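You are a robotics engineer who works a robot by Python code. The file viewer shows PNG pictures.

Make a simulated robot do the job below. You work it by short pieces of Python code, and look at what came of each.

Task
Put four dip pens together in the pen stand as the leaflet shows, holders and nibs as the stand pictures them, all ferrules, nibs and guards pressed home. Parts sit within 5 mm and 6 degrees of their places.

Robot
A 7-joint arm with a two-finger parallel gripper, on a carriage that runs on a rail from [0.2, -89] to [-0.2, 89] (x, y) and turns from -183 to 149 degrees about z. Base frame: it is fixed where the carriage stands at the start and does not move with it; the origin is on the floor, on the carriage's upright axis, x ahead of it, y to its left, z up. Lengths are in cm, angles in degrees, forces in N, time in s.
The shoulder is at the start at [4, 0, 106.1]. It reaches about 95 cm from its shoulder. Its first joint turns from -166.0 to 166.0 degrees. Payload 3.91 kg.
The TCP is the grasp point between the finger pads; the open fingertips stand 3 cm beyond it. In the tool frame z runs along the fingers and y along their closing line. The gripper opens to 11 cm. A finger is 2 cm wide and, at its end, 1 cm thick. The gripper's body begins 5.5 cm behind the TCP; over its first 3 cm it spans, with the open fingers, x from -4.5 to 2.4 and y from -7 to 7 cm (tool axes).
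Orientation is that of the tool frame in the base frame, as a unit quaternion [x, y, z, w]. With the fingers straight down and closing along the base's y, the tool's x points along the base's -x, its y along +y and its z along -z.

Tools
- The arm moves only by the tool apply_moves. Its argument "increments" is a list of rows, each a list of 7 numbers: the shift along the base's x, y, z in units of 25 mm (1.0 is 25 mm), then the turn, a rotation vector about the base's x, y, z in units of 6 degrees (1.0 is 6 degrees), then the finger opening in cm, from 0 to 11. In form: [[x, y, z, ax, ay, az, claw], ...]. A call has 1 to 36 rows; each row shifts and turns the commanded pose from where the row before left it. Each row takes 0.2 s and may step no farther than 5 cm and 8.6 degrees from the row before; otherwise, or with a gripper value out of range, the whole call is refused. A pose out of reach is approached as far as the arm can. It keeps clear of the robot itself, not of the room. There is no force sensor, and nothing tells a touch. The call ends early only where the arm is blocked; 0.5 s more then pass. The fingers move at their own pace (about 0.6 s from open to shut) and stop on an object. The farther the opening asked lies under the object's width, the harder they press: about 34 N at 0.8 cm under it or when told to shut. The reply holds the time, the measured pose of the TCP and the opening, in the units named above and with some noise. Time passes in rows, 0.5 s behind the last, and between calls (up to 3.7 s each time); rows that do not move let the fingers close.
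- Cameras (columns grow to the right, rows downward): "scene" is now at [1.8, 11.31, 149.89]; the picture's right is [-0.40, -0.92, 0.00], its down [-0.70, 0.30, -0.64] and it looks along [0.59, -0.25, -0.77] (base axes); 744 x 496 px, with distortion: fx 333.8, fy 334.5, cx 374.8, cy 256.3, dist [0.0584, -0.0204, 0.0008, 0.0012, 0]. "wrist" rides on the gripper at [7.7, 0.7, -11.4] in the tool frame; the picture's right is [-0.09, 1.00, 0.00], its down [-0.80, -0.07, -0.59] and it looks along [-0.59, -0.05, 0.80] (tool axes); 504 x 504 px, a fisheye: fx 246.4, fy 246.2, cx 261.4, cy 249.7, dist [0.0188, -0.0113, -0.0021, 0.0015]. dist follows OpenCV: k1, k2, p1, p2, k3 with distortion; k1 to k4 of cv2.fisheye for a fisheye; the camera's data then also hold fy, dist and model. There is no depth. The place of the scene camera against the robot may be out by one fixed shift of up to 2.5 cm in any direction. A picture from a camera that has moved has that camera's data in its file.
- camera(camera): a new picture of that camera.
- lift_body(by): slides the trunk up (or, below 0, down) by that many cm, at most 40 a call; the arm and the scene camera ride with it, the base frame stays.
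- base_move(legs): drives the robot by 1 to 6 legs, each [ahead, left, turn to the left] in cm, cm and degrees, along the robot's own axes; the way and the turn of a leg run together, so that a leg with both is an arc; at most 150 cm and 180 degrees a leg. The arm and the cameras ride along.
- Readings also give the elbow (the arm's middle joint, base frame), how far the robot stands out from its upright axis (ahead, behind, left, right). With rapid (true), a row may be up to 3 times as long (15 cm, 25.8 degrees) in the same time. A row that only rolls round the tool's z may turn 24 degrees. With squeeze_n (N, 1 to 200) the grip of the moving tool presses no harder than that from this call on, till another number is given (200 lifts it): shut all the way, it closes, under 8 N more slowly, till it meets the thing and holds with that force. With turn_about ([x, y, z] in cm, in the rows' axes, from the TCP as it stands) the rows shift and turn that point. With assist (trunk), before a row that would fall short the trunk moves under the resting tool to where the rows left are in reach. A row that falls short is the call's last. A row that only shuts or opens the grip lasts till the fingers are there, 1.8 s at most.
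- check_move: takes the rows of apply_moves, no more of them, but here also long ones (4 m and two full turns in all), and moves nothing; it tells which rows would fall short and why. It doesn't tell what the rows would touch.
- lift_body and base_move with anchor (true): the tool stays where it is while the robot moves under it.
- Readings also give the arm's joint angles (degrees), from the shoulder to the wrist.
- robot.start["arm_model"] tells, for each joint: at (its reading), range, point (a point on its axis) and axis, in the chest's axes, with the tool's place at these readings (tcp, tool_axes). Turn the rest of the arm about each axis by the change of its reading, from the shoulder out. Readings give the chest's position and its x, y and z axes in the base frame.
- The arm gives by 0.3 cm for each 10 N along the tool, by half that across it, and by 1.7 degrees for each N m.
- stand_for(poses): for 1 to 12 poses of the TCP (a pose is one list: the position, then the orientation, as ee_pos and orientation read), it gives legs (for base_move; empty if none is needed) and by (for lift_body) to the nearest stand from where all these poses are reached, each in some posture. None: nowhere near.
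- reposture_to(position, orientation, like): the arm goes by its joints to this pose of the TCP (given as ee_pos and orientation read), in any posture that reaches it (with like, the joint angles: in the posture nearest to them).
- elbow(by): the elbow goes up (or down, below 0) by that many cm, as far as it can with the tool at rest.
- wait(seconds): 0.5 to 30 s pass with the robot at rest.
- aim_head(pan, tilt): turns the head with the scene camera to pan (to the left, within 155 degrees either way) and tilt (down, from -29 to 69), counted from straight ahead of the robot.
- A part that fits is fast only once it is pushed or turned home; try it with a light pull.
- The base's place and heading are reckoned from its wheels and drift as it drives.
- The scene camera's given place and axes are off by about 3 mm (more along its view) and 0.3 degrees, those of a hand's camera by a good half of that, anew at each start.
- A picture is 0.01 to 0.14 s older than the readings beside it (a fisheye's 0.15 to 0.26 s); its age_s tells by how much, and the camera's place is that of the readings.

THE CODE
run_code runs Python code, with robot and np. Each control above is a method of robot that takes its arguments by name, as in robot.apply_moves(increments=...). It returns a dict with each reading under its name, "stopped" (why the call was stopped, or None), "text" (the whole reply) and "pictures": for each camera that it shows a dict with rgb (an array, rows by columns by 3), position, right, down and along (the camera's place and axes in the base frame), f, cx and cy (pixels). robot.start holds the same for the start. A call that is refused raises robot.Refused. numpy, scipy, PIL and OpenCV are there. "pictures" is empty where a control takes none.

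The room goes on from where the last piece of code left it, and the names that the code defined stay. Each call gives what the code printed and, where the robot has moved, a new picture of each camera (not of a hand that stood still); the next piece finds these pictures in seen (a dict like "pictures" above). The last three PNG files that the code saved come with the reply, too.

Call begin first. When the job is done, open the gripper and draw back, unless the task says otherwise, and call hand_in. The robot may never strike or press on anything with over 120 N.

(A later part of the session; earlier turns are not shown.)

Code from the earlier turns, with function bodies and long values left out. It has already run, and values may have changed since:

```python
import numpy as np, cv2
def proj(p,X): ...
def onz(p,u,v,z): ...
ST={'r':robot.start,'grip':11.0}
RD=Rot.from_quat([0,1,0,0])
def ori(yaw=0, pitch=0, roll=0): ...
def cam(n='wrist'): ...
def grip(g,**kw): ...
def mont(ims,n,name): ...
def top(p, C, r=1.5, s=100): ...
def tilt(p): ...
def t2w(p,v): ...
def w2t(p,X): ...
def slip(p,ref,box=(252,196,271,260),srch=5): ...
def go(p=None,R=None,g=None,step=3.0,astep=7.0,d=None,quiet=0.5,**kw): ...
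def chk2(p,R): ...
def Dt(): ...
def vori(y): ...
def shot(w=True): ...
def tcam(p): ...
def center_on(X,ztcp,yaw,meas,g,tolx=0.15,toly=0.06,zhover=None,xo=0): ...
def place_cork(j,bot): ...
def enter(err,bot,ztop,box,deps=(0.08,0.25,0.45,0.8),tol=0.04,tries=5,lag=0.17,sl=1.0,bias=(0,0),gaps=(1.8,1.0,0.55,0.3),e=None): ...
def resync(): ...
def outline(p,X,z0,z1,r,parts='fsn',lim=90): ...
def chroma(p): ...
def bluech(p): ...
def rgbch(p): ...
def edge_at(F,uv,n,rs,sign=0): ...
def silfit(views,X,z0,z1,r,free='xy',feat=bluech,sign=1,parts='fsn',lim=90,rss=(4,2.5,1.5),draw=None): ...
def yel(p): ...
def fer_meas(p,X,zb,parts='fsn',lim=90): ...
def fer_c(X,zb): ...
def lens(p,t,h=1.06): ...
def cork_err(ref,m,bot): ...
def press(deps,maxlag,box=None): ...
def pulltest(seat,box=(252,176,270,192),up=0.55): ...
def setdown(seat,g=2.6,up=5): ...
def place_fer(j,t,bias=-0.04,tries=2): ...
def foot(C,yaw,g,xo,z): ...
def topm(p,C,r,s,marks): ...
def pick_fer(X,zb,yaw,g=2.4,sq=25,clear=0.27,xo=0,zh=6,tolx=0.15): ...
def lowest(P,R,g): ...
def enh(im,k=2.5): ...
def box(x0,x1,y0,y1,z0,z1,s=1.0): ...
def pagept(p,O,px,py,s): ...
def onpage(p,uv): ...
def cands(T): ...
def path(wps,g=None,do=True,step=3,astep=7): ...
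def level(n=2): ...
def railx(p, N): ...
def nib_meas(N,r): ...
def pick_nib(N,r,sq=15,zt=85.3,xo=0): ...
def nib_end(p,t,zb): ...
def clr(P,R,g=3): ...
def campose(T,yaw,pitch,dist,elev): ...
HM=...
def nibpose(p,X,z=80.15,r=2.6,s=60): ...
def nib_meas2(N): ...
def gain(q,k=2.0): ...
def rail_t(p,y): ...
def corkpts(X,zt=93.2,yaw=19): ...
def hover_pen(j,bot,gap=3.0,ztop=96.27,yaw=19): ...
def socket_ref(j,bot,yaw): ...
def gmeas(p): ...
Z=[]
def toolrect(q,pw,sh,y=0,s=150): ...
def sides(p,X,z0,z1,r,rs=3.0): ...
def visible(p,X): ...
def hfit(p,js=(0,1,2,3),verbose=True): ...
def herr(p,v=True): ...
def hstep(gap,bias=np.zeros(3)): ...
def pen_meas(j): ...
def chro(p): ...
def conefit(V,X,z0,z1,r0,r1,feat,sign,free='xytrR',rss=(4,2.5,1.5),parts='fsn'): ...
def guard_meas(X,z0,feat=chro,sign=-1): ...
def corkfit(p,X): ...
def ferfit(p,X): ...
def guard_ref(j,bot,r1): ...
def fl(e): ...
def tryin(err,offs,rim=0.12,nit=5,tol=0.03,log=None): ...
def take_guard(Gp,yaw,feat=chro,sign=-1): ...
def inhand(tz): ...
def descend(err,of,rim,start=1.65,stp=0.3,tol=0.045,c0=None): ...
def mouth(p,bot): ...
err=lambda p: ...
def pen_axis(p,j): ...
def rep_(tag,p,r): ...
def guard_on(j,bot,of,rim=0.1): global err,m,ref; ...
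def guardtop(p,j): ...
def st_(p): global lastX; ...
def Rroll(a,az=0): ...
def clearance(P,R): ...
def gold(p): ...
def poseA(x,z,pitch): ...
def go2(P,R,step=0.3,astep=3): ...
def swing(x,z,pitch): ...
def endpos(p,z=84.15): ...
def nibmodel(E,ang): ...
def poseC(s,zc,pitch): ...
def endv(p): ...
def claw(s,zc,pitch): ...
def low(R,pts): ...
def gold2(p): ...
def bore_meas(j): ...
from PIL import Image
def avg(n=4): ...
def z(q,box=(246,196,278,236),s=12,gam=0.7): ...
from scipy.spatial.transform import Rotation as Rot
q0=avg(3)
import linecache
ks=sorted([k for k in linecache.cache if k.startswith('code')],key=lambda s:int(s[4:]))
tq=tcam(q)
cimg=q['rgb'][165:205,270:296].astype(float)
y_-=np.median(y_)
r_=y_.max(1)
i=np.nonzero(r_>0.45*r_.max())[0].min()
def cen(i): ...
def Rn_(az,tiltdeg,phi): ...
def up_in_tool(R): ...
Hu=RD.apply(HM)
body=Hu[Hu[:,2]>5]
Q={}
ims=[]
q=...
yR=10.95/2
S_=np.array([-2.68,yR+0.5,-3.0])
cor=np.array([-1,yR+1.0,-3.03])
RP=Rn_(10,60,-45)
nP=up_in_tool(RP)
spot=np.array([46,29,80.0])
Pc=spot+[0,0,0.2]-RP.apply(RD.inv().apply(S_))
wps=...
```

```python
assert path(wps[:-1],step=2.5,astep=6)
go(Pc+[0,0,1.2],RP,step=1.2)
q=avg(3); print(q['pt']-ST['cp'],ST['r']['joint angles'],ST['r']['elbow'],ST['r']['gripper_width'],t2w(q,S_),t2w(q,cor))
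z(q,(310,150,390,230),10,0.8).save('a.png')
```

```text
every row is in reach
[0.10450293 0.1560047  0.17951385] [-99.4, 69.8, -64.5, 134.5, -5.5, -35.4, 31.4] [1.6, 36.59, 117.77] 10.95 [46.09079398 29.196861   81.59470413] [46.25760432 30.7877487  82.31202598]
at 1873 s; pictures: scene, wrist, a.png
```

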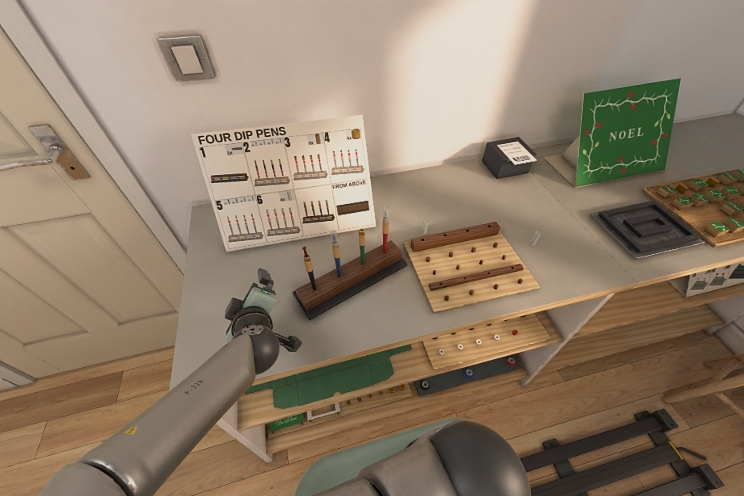

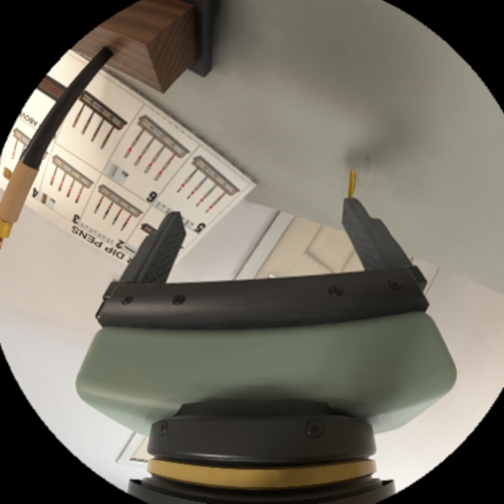

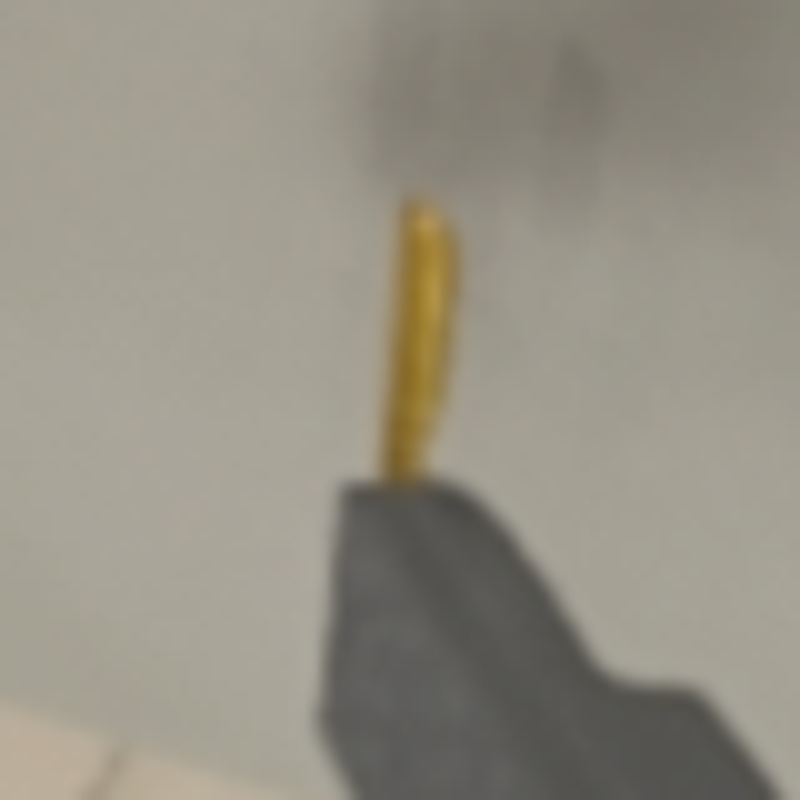

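```python
def tv(v): return RP.apply(RD.inv().apply(v))
hd=tv([0,0.2,0.12]); hd[2]=0; hd/=np.linalg.norm(hd); print(hd.round(2))
def goldR(p):
    c_=p['rgb'][140:240,300:390].astype(float); y=(c_[...,0]+c_[...,1])/2-c_[...,2]; y-=np.median(y); mk=(y>32)&(c_[...,2]<100)
    ii,jj=np.nonzero(mk)
    if not mk.any(): return (0,)
    tp=ii<ii.min()+6
    return (int(mk.sum()),'end',round(float(jj[tp].mean())+300,1),int(ii.min())+140,'mid',round(float(jj.mean())+300,1),round(float(ii.mean())+140,1))
print(goldR(q))
go2(ST['cp']+[0,0,-0.6],RP); p=avg(2); print(t2w(p,S_).round(2),(p['pt']-ST['cp']).round(2))
go2(ST['cp']+[0,0,-0.5],RP); p=avg(3); oz=p['pt'][2]-ST['cp'][2]; print(t2w(p,S_).round(2),(p['pt']-ST['cp']).round(2),goldR(p)); L=[p]; g0=goldR(p)
for k in range(7):
    go2(ST['cp']+hd*0.15+[0,0,-0.12],RP,step=0.1); p=avg(2); L.append(p); g=goldR(p); lag=p['pt'][2]-ST['cp'][2]-oz; w=ST['r']['gripper_width']
    print('S z %.2f corner %.2f lag %.2f'%(t2w(p,S_-[0,(10.95-w)/2,0])[2]-80,t2w(p,cor-[0,(10.95-w)/2,0])[2]-80,lag),g,w)
    if lag>0.35 or len(g)<2 or abs(g[2]-g0[2])>8 or w<10.3: break
mont([z(q,(322,155,372,215),6,0.8) for q in L],4,'a.png')
```

```text
[-0.87  0.48  0.  ]
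(135, 'end', 352.2, 171, 'mid', 351.5, 183.0)
[45.97 29.24 80.86] [-0.02  0.19  0.04]
[45.96 29.2  80.46] [-0.02  0.15  0.14] (136, 'end', 352.0, 171, 'mid', 351.4, 183.4)
S z 0.28 corner 1.00 lag -0.07 (132, 'end', 351.9, 171, 'mid', 351.2, 183.4) 10.94
S z 0.24 corner 0.96 lag 0.02 (141, 'end', 351.2, 171, 'mid', 350.6, 183.4) 10.93
S z 0.25 corner 0.98 lag 0.13 (141, 'end', 350.4, 171, 'mid', 350.1, 183.2) 10.91
S z 0.14 corner 0.86 lag 0.13 (140, 'end', 349.4, 171, 'mid', 349.3, 183.3) 10.86
S z 0.13 corner 0.86 lag 0.23 (132, 'end', 348.4, 171, 'mid', 348.7, 183.0) 10.85
S z 0.06 corner 0.79 lag 0.27 (141, 'end', 348.1, 171, 'mid', 348.3, 183.5) 10.81
S z 0.05 corner 0.79 lag 0.37 (139, 'end', 348.1, 171, 'mid', 348.3, 183.5) 10.77
at 1884 s; pictures: scene, wrist, a.png
```

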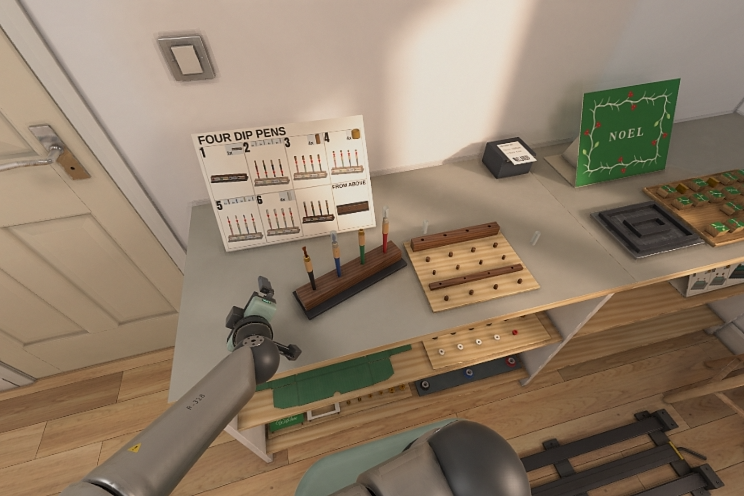

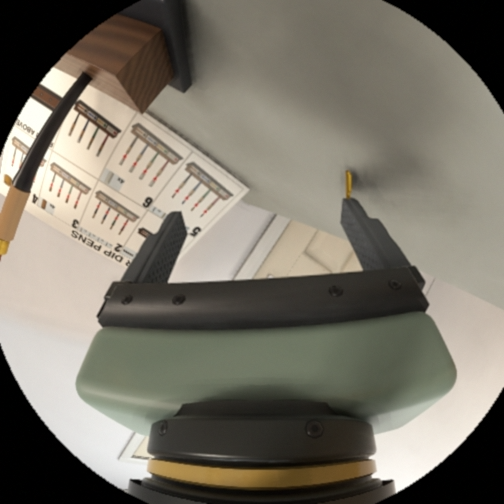

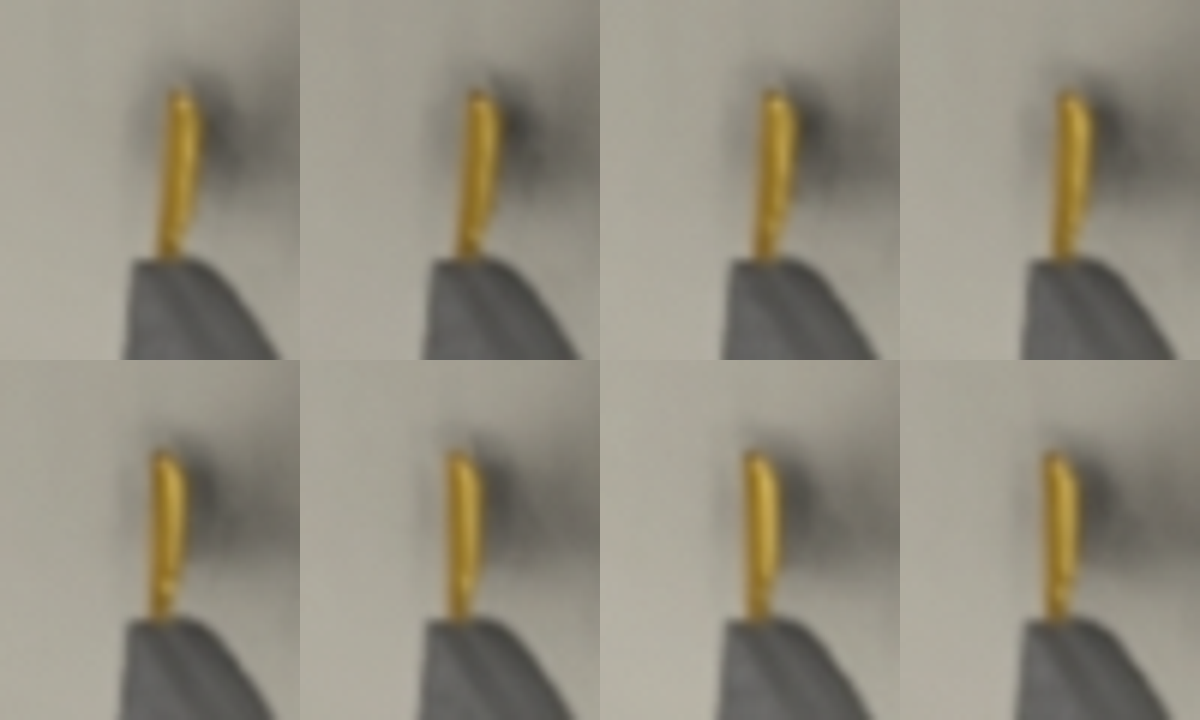

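```python
L=[p]
for k in range(7):
    go2(ST['cp']+hd*0.15+[0,0,-0.11],RP,step=0.1); p=avg(2); L.append(p); g=goldR(p); lag=p['pt'][2]-ST['cp'][2]-oz; w=ST['r']['gripper_width']
    print('S z %.2f corner %.2f lag %.2f'%(t2w(p,S_-[0,(10.95-w)/2,0])[2]-80,t2w(p,cor-[0,(10.95-w)/2,0])[2]-80,lag),g,w,(p['pt']-ST['cp']).round(2),round((p['Rt']*RP.inv()).magnitude()*57.3,1))
    if lag>0.68 or len(g)<2 or abs(g[2]-g0[2])>14 or w<10.2 or w>10.88: break
mont([z(q,(318,155,368,215),6,0.8) for q in L],4,'a.png')
```

```text
S z 0.03 corner 0.77 lag 0.45 (125, 'end', 347.7, 171, 'mid', 347.9, 183.6) 10.72 [ 0.05 -0.08  0.58] 1.4
S z 0.16 corner 0.89 lag 0.69 (128, 'end', 347.2, 171, 'mid', 347.7, 183.4) 10.73 [ 0.14 -0.07  0.83] 1.4
at 1886 s; pictures: scene, wrist, a.png
```

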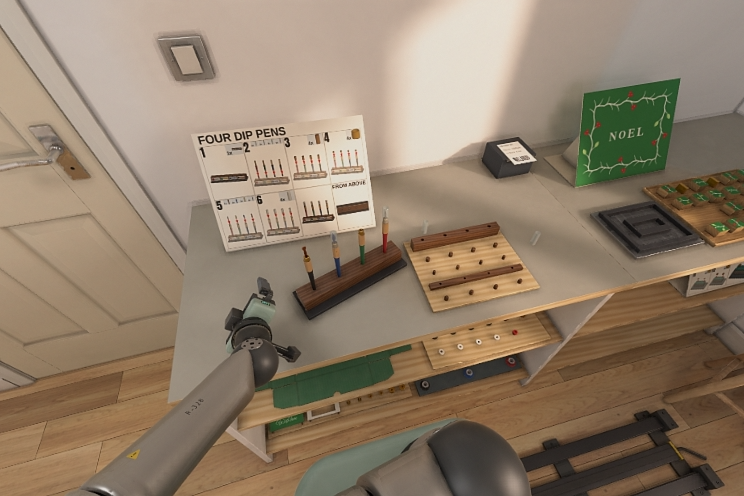

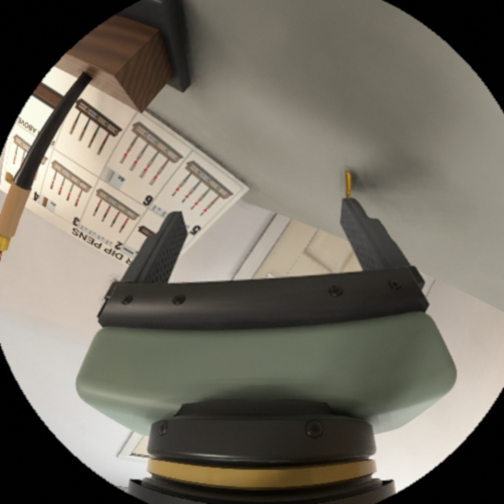

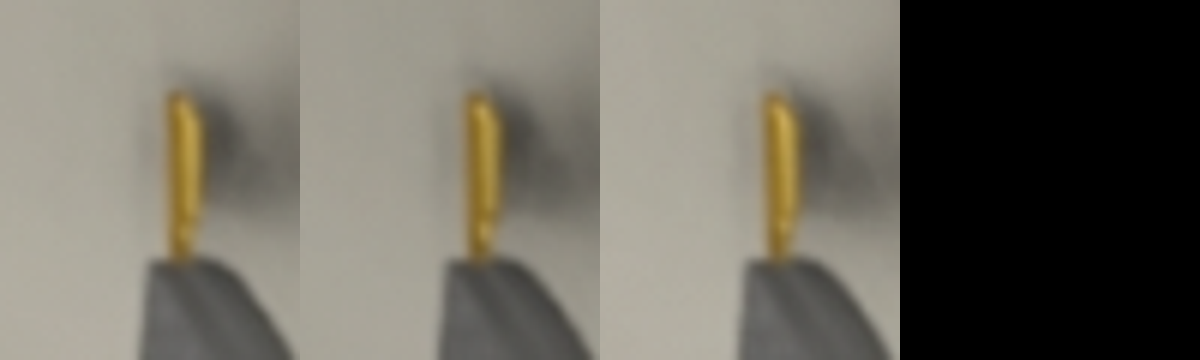

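```python
go2(ST['cp']+[0,0,0.9],RP,step=0.2); pa=avg(2); print(goldR(pa),ST['r']['gripper_width'],(pa['pt']-ST['cp']).round(2))
go2(ST['cp']+[0,0,1.5],RP,step=0.5); pb=avg(3); print(goldR(pb),ST['r']['gripper_width'],(pb['pt']-ST['cp']).round(2))
mont([z(q,(326,160,372,215),10,0.8) for q in (Q[11.0],L[-1],pb)],3,'a.png')
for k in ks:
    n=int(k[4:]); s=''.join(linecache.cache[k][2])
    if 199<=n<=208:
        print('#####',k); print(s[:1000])
```

```text
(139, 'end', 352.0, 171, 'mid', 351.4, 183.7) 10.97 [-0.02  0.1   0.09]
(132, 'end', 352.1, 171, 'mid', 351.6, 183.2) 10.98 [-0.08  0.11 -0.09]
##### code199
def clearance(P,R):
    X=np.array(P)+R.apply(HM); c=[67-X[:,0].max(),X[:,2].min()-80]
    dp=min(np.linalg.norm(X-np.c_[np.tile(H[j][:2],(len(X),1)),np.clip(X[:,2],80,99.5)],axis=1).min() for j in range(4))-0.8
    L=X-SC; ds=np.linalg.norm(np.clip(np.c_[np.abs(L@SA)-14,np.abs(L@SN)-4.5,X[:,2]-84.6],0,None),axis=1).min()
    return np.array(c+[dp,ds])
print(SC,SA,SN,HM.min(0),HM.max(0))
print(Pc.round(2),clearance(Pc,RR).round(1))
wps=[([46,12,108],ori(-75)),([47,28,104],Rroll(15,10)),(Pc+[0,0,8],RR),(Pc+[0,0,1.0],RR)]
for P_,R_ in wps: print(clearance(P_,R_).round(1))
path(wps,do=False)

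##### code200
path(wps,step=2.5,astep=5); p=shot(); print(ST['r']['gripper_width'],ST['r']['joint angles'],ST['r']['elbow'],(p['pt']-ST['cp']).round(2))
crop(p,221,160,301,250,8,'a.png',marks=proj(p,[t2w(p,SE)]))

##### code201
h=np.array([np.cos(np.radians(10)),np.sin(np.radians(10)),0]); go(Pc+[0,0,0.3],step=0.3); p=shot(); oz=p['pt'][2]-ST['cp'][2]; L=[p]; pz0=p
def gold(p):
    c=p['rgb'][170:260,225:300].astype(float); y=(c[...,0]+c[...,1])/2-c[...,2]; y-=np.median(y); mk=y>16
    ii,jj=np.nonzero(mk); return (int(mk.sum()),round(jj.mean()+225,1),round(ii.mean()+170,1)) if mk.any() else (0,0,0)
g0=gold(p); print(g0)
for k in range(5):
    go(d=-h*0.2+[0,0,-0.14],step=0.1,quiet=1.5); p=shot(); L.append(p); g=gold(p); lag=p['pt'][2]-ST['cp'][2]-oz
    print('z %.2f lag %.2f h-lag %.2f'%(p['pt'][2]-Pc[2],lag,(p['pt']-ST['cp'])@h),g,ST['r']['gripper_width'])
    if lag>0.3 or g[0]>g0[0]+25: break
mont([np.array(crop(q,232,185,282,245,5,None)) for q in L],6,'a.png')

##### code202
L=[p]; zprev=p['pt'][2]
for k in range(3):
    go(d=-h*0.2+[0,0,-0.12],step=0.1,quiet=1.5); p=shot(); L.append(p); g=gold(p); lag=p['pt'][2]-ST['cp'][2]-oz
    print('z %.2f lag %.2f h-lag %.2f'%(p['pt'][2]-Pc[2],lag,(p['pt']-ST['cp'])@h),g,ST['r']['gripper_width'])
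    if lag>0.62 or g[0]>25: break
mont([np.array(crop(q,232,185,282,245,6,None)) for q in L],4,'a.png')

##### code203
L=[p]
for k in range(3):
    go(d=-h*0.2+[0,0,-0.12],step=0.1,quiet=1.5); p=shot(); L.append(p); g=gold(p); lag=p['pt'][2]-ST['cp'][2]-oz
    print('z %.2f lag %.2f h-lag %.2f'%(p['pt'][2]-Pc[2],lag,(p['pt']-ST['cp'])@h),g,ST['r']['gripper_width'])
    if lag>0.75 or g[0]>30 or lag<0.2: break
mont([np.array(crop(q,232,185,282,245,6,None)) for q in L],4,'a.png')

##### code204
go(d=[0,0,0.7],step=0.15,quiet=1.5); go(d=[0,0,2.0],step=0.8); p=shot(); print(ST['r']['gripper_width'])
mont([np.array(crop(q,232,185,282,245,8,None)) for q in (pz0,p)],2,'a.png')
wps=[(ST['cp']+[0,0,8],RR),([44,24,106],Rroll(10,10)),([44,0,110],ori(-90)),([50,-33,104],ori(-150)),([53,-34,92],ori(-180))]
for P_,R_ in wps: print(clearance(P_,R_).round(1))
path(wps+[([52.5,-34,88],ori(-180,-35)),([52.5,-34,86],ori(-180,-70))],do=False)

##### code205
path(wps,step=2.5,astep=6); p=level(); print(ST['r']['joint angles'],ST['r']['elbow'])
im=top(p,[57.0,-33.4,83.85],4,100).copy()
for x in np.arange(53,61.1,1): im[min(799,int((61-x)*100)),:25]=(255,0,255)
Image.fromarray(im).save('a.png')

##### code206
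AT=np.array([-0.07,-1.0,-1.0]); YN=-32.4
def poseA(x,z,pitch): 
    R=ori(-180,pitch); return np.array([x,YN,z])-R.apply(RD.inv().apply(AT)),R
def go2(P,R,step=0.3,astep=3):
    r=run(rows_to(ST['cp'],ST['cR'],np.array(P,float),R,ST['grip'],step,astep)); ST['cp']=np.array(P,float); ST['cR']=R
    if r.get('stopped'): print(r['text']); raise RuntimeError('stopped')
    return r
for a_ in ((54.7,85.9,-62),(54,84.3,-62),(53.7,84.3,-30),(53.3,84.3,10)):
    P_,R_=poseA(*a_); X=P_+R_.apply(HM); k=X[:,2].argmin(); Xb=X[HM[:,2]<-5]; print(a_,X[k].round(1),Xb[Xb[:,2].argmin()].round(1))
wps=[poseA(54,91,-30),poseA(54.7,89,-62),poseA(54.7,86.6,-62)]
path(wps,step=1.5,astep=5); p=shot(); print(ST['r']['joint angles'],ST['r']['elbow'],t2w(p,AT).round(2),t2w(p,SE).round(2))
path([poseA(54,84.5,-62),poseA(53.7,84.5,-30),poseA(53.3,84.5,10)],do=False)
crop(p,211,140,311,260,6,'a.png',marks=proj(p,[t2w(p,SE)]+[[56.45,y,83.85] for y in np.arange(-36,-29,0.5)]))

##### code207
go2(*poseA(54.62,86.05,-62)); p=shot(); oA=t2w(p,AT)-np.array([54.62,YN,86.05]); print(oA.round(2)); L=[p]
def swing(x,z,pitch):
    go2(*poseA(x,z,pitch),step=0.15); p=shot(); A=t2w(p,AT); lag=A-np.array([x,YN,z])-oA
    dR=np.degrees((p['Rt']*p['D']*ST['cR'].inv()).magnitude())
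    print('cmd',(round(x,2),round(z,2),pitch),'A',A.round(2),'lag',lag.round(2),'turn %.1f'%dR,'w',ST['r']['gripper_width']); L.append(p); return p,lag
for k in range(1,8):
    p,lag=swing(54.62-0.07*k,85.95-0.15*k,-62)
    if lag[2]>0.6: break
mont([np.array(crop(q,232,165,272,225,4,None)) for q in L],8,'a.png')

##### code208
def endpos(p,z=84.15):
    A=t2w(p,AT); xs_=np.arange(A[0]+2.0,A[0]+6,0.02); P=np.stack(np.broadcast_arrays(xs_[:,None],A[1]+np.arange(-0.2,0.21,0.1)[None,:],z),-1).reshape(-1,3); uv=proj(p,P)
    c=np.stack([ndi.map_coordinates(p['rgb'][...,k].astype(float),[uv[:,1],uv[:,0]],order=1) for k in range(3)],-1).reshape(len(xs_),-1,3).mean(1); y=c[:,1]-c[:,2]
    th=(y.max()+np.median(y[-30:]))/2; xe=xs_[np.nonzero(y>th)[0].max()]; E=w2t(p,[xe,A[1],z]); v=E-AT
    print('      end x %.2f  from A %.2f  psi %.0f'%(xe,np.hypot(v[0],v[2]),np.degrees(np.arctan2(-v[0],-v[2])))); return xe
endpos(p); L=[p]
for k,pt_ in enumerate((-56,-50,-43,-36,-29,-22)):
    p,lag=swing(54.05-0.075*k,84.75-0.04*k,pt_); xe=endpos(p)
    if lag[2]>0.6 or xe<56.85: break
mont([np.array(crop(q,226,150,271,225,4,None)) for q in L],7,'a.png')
at 1890 s; pictures: scene, wrist, a.png
```

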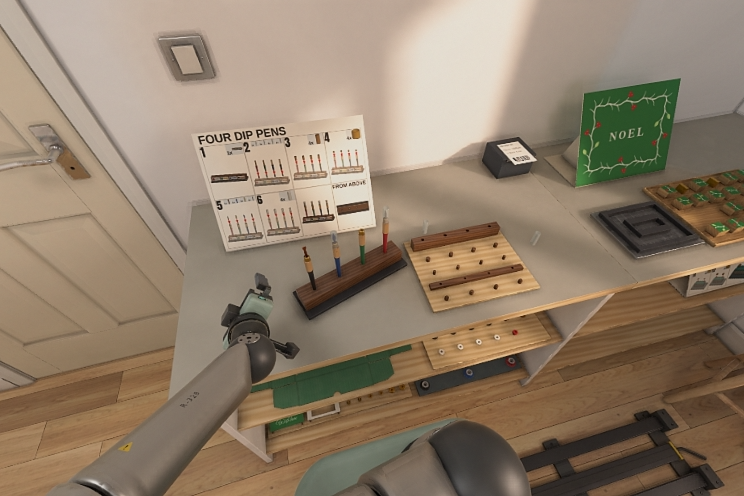

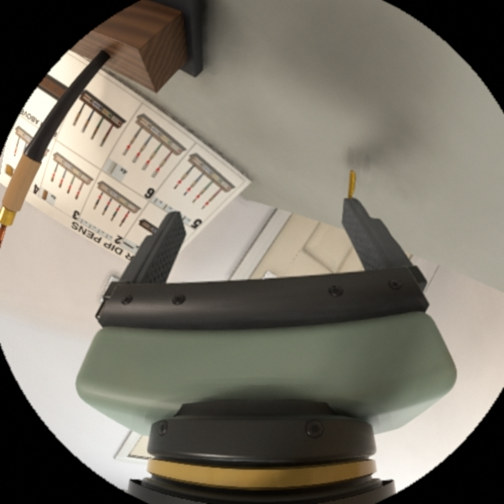

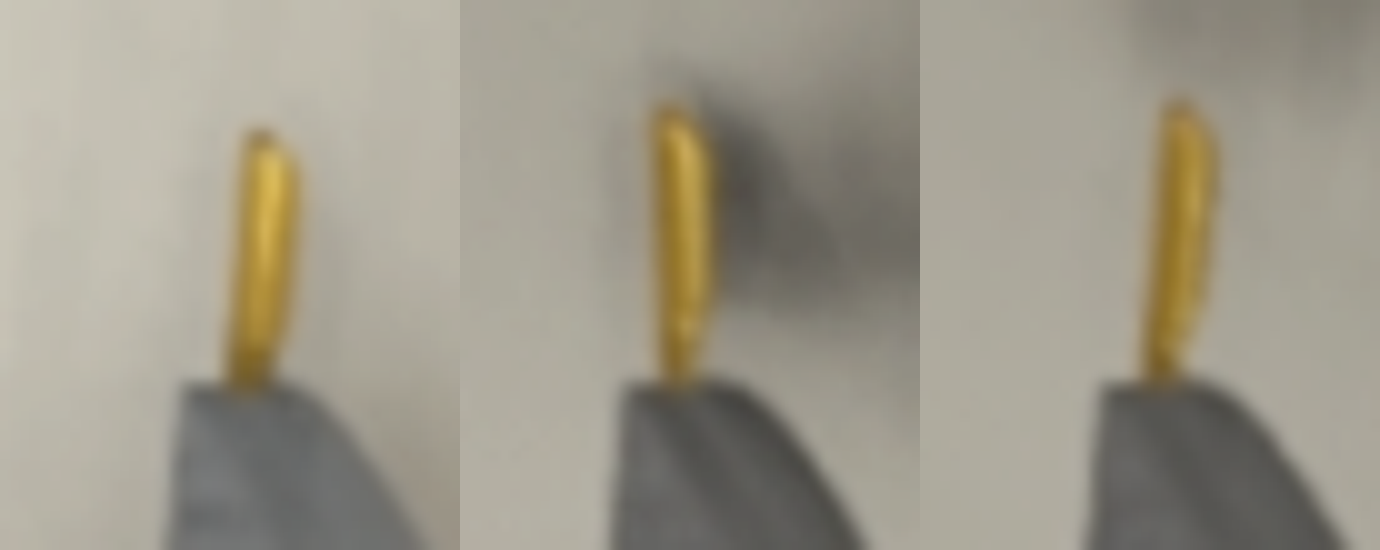

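```python
L=[pb]
for k in range(4):
    robot.wait(seconds=8); p=avg(3); L.append(p); print(goldR(p),slip(p,pb,(346,166,360,182),srch=5))
mont([z(q,(332,160,368,215),8,0.8) for q in L],5,'a.png')
```

```text
(148, 'end', 352.0, 170, 'mid', 351.3, 183.3) (-0.2, -0.2, 0.99)
(135, 'end', 351.6, 171, 'mid', 351.1, 182.9) (-0.4, -0.2, 0.99)
(135, 'end', 351.6, 171, 'mid', 351.1, 182.9) (-0.4, -0.4, 0.99)
(137, 'end', 351.6, 171, 'mid', 351.1, 183.0) (-0.4, -0.4, 0.99)
at 1924 s; pictures: scene, wrist, a.png
```

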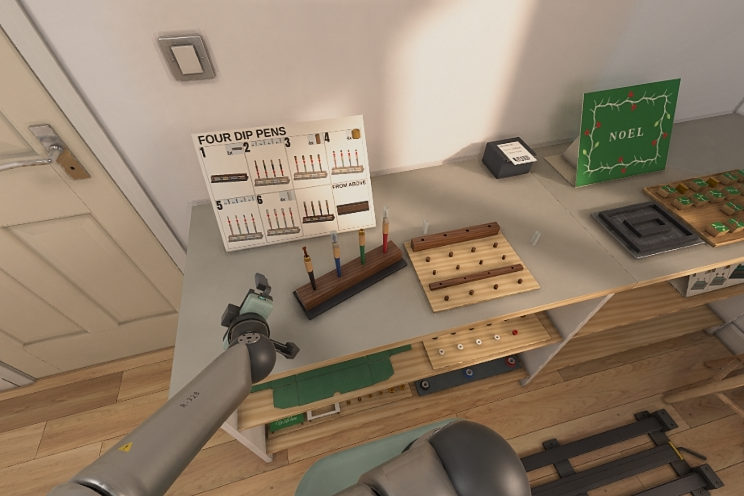

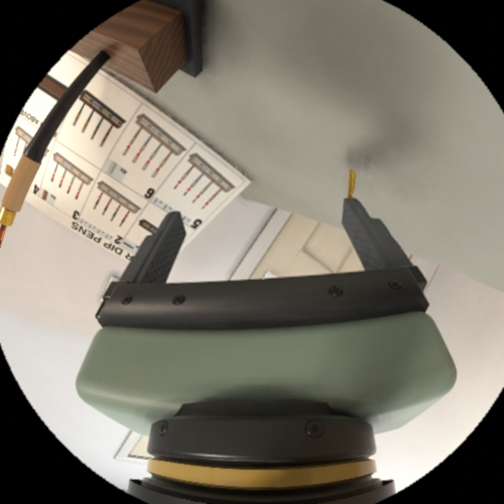

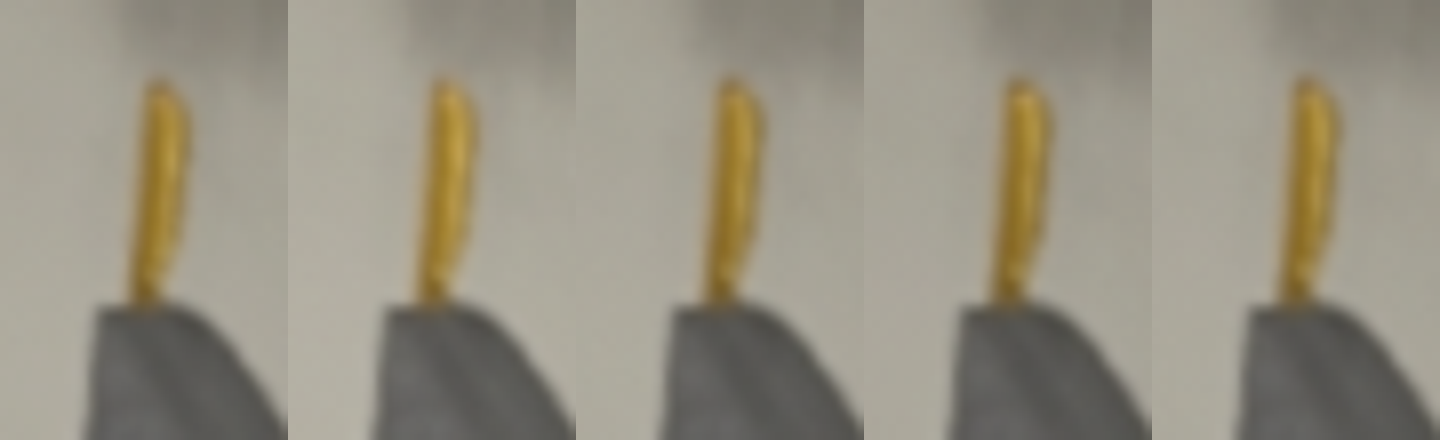

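```python
wps=[(ST['cp']+[0,0,7],RP),([44,27,100],Rn_(10,30,-45)),([43,26,108],ori(45)),([46,0,112],ori(10)),([52,-30,108],ori(0)),([57,-30,93],ori(0))]
for P_,R_ in wps: print(clearance(P_,R_).round(1))
go(wps[0][0],RP,step=1.5); grip(3.0)
assert path(wps[1:],step=3,astep=6)
print(ST['r']['joint angles'],ST['r']['elbow'])
p=level(); q=avg(3)
im=top(q,[57.0,-30,83.85],7,70).copy()
for x in np.arange(50,64.1,1): im[min(979,int((64-x)*70)),:25 if x%5 else 60]=(255,0,255)
for y in np.arange(-37,-22.9,1): im[:25 if y%5 else 60,min(979,int((-23-y)*70))]=(255,0,255)
Image.fromarray(im).save('a.png')
```

```text
[17.6 12.   8.  12.8]
[18.3 16.4  9.7 15.6]
[15.7 25.  12.4 21.9]
[14.3 29.  10.7 24.4]
[ 8.8 25.  21.1 26.6]
[ 3.8 10.  16.1 18.2]
every row is in reach
[8.9, 48.4, -33.4, 81.1, 28.9, 59.0, -48.3] [34.07, -6.66, 128.86]
tilt [0.15 0.09]
at 1940 s; pictures: scene, wrist, a.png
```

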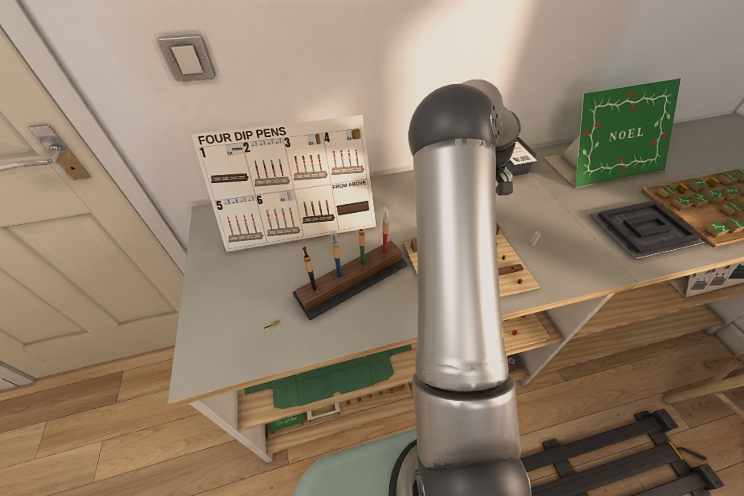

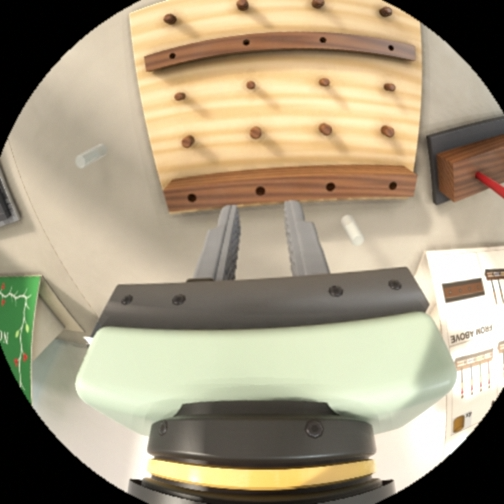

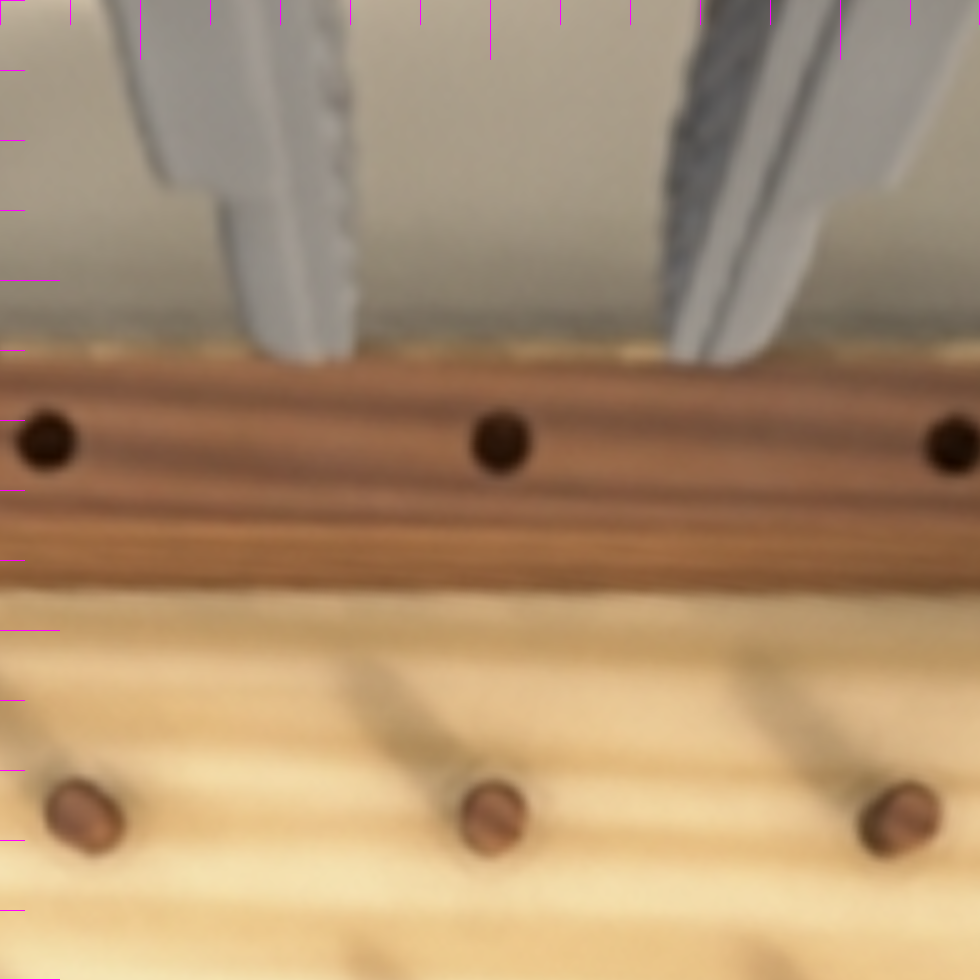

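```python
s=cam('scene'); Xn=np.ravel(onz(s,271,324,80.15)); X0=np.ravel(onz(s,254,331,80.15)); print(Xn,X0)
Xn=Xn+(np.array([44.0,28.1,80.15])-X0); print(Xn)
wps=[([53,-30,108],ori(0)),([46,0,112],ori(0)),([Xn[0],Xn[1]+2,110],ori(0)),([Xn[0]-1,Xn[1]+2,92],ori(0))]
for P_,R_ in wps: print(clearance(P_,R_).round(1))
assert path(wps,g=2.0,step=3,astep=6)
p=level(); q=avg(3); c,a_,L_=nibpose(q,Xn[:2],r=3.2); print(c,a_,L_,ST['r']['joint angles'])
Image.fromarray(top(q,c,3,130).astype(np.uint8)).save('a.png')
```

```text
[45.18510375 26.13162511 80.15      ] [44.39864408 29.95149971 80.15      ]
[44.78645967 24.2801254  80.15      ]
[ 7.8 25.  21.1 26.6]
[14.8 29.  10.7 24.4]
[16.  27.  13.1 23.7]
[17.   9.   5.1  9.2]
every row is in reach
tilt [-0.26  0.54]
[44.80608296 24.38227525 80.15      ] -76.77944844489616 3.7027956850779185 [-49.4, 30.5, -20.0, 111.0, 16.0, 41.2, 19.9]
at 1951 s; pictures: scene, wrist, a.png
```

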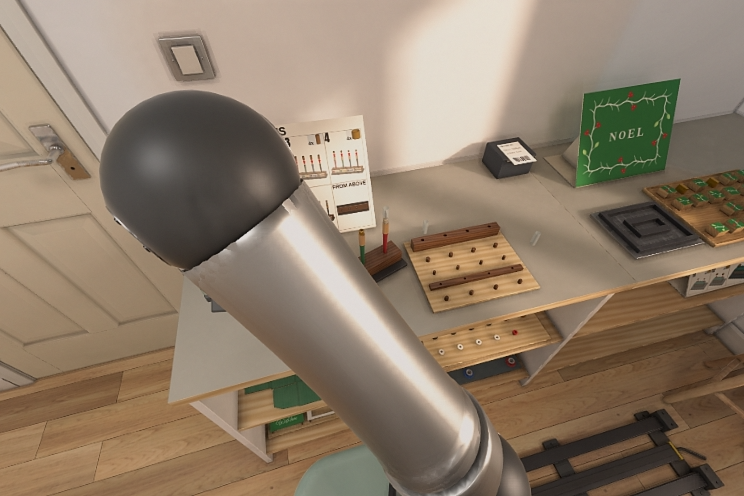

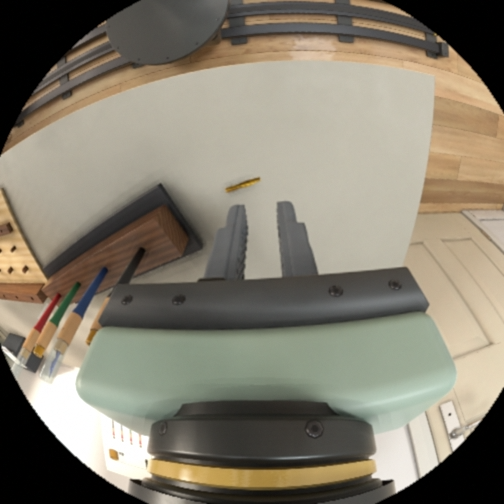

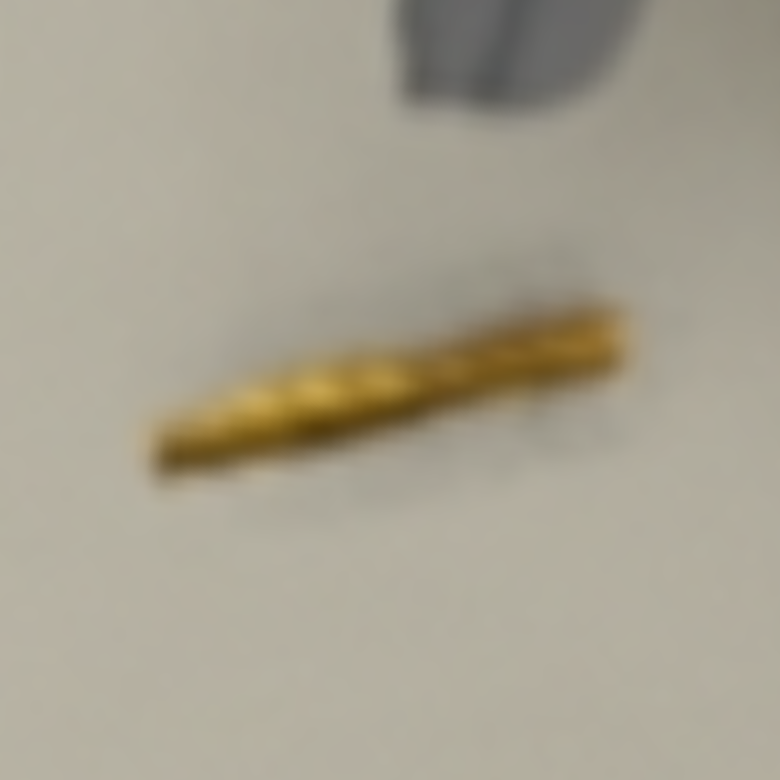

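```python
azn=a_
wps=[([44.5,26,92],ori(-40)),([c[0],c[1],90],ori(azn)),([c[0],c[1],85.5],ori(azn))]
for P_,R_ in wps+[([c[0],c[1],83],ori(azn)),([c[0],c[1],83],ori(-107)),([c[0],c[1],83],ori(-137))]: print(clearance(P_,R_).round(1))
assert path(wps,g=2.0,step=2,astep=5)
p=level(); qn=avg(4); c,a_,L_=nibpose(qn,c[:2]); print(c,a_,L_)
mont([z(Z[0],(246,170,278,240),12,0.9),z(q0,(246,170,278,240),12,0.9),z(qn,(246,160,278,230),12,0.9)],3,'a.png')
```

```text
[14.3  9.   5.7  9. ]
[14.1  7.   4.9  7.3]
[14.1  2.5  4.9  6.9]
[14.1  0.   4.9  4.9]
[14.5  0.   4.   3.9]
[12.2  0.   3.1  3.9]
every row is in reach
tilt [-0.18 -0.13]
[44.74775674 24.27313701 80.15      ] -77.62782374283263 3.798190237502742
at 1959 s; pictures: scene, wrist, a.png
```

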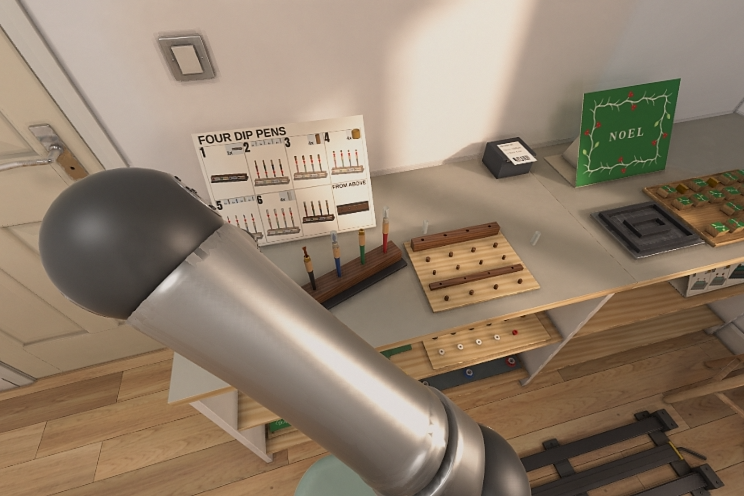

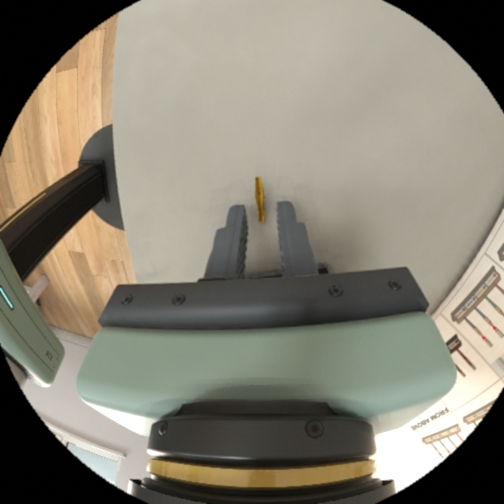

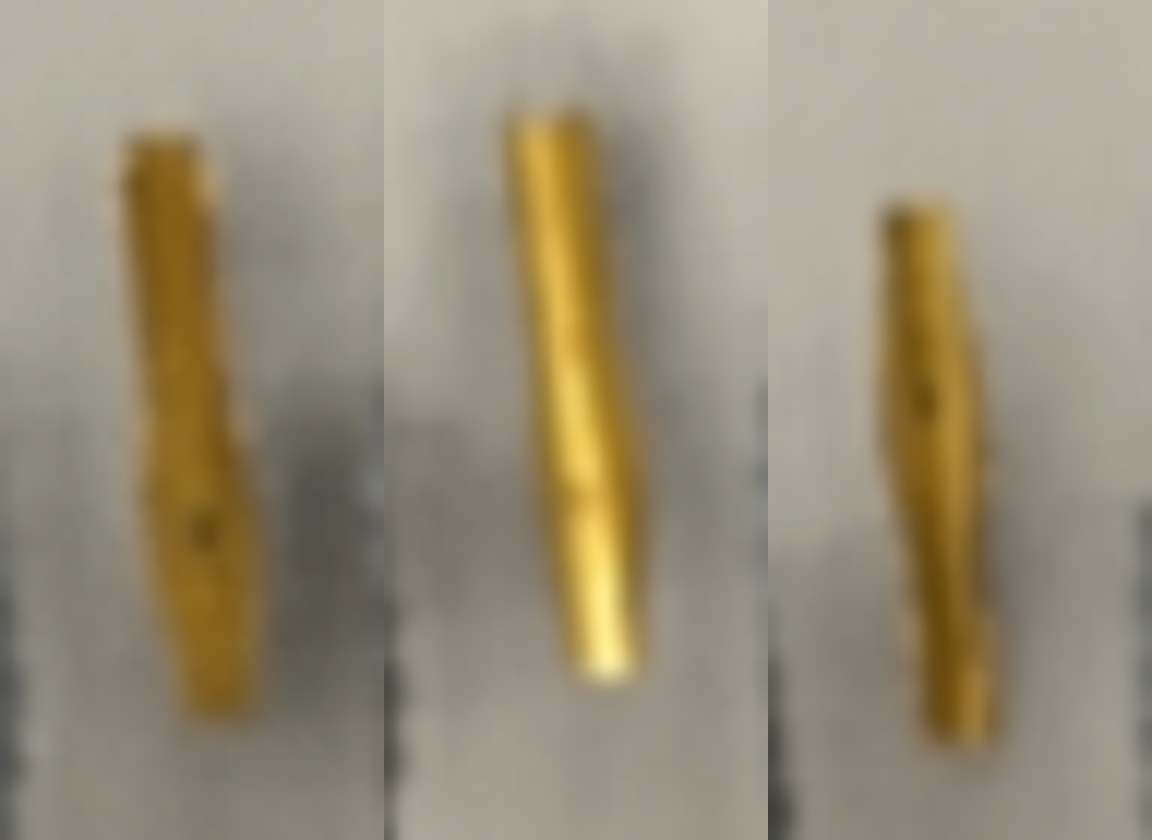

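```python
azn=a_
pb,t=center_on(c,83.6,azn,gmeas,2.0,zhover=85.0,toly=0.08,xo=0.0,tolx=0.12)
q=avg(3); off=q['pt'][2]-ST['cp'][2]; print(q['pt'],off)
for zc in (83.33,83.07):
    go([ST['cp'][0],ST['cp'][1],zc-off],step=0.3,quiet=1.0); q=avg(3); print(zc,'real',q['pt'][2].round(3),tilt(q),w2t(q,gmeas(q)).round(3))
z(q,(232,170,292,250),10,0.9).save('a.png')
```

```text
nib [44.85 24.29 80.15] -77.8 3.79
   nib [44.8  24.23 80.15] -77.9 3.79
feature in tool [-0.06   0.058 -3.663] z 83.81 [-0.09 -0.11]
   nib [44.83 24.34 80.15] -77.8 3.75
feature in tool [-0.08   0.056 -3.425] z 83.58 [-0.18 -0.01]
[44.80146373 24.24981739 83.57541024] -0.05292711099023961
   nib [44.85 24.22 80.15] -77.6 3.79
83.33 real 83.422 [-0.07 -0.09] [ 0.026  0.01  -3.272]
   nib [44.81 24.32 80.15] -77.9 3.78
83.07 real 83.125 [-0.11 -0.07] [-0.014  0.022 -2.975]
at 1965 s; pictures: scene, wrist, a.png
```

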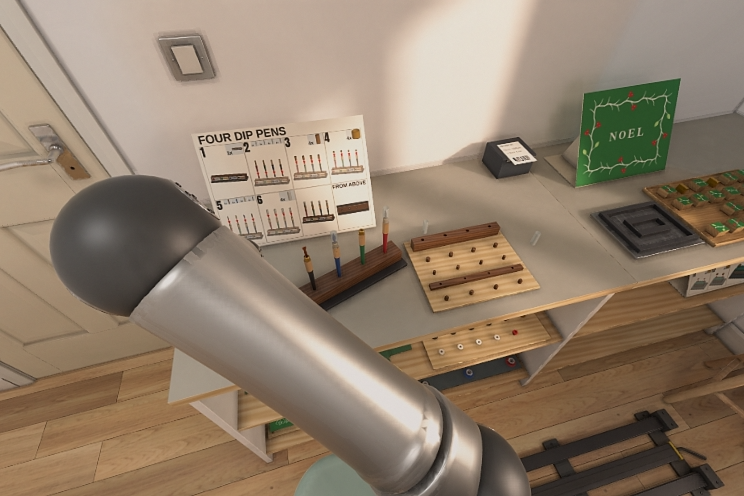

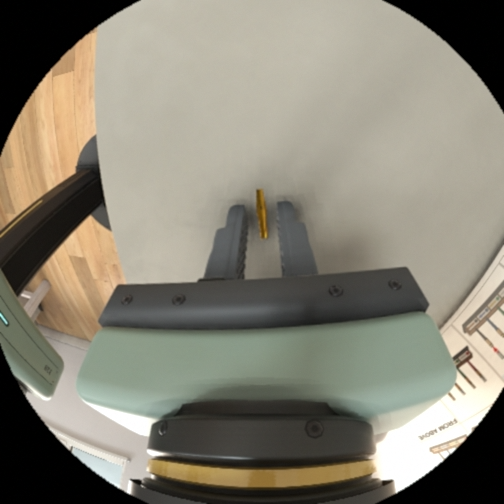

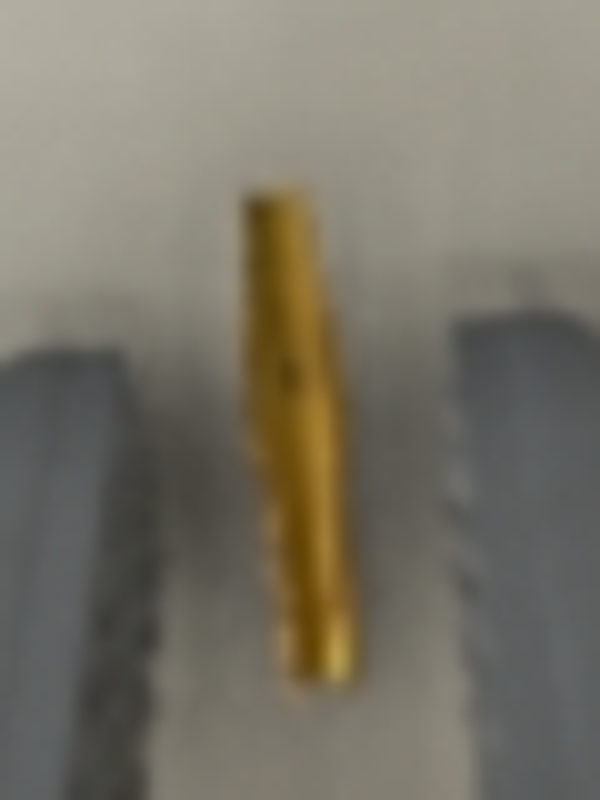

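```python
go(d=[0,0,-0.07]); grip(1.05); q=avg(2); print(q['pt'].round(2),ST['r']['gripper_width']); L=[q]
yaw=azn
for k in range(4):
    yaw-=9; go(ST['cp']+[0,0,np.clip(0.5*(83.05-q['pt'][2]),-0.05,0.05)],ori(yaw),astep=3); q=avg(2); L.append(q); print(round(yaw),q['pt'].round(2),tilt(q),ST['r']['gripper_width'])
mont([z(q,(242,175,282,250),7,0.9) for q in L],5,'a.png')
```

```text
[44.77 24.28 83.1 ] 1.07
-87 [44.75 24.36 83.03] [-0.14  0.  ] 1.07
-96 [44.83 24.27 83.04] [-0.14 -0.  ] 1.07
-105 [44.82 24.35 82.99] [-0.1   0.05] 1.07
-114 [44.71 24.29 83.02] [-0.1   0.05] 1.07
at 1973 s; pictures: scene, wrist, a.png
```

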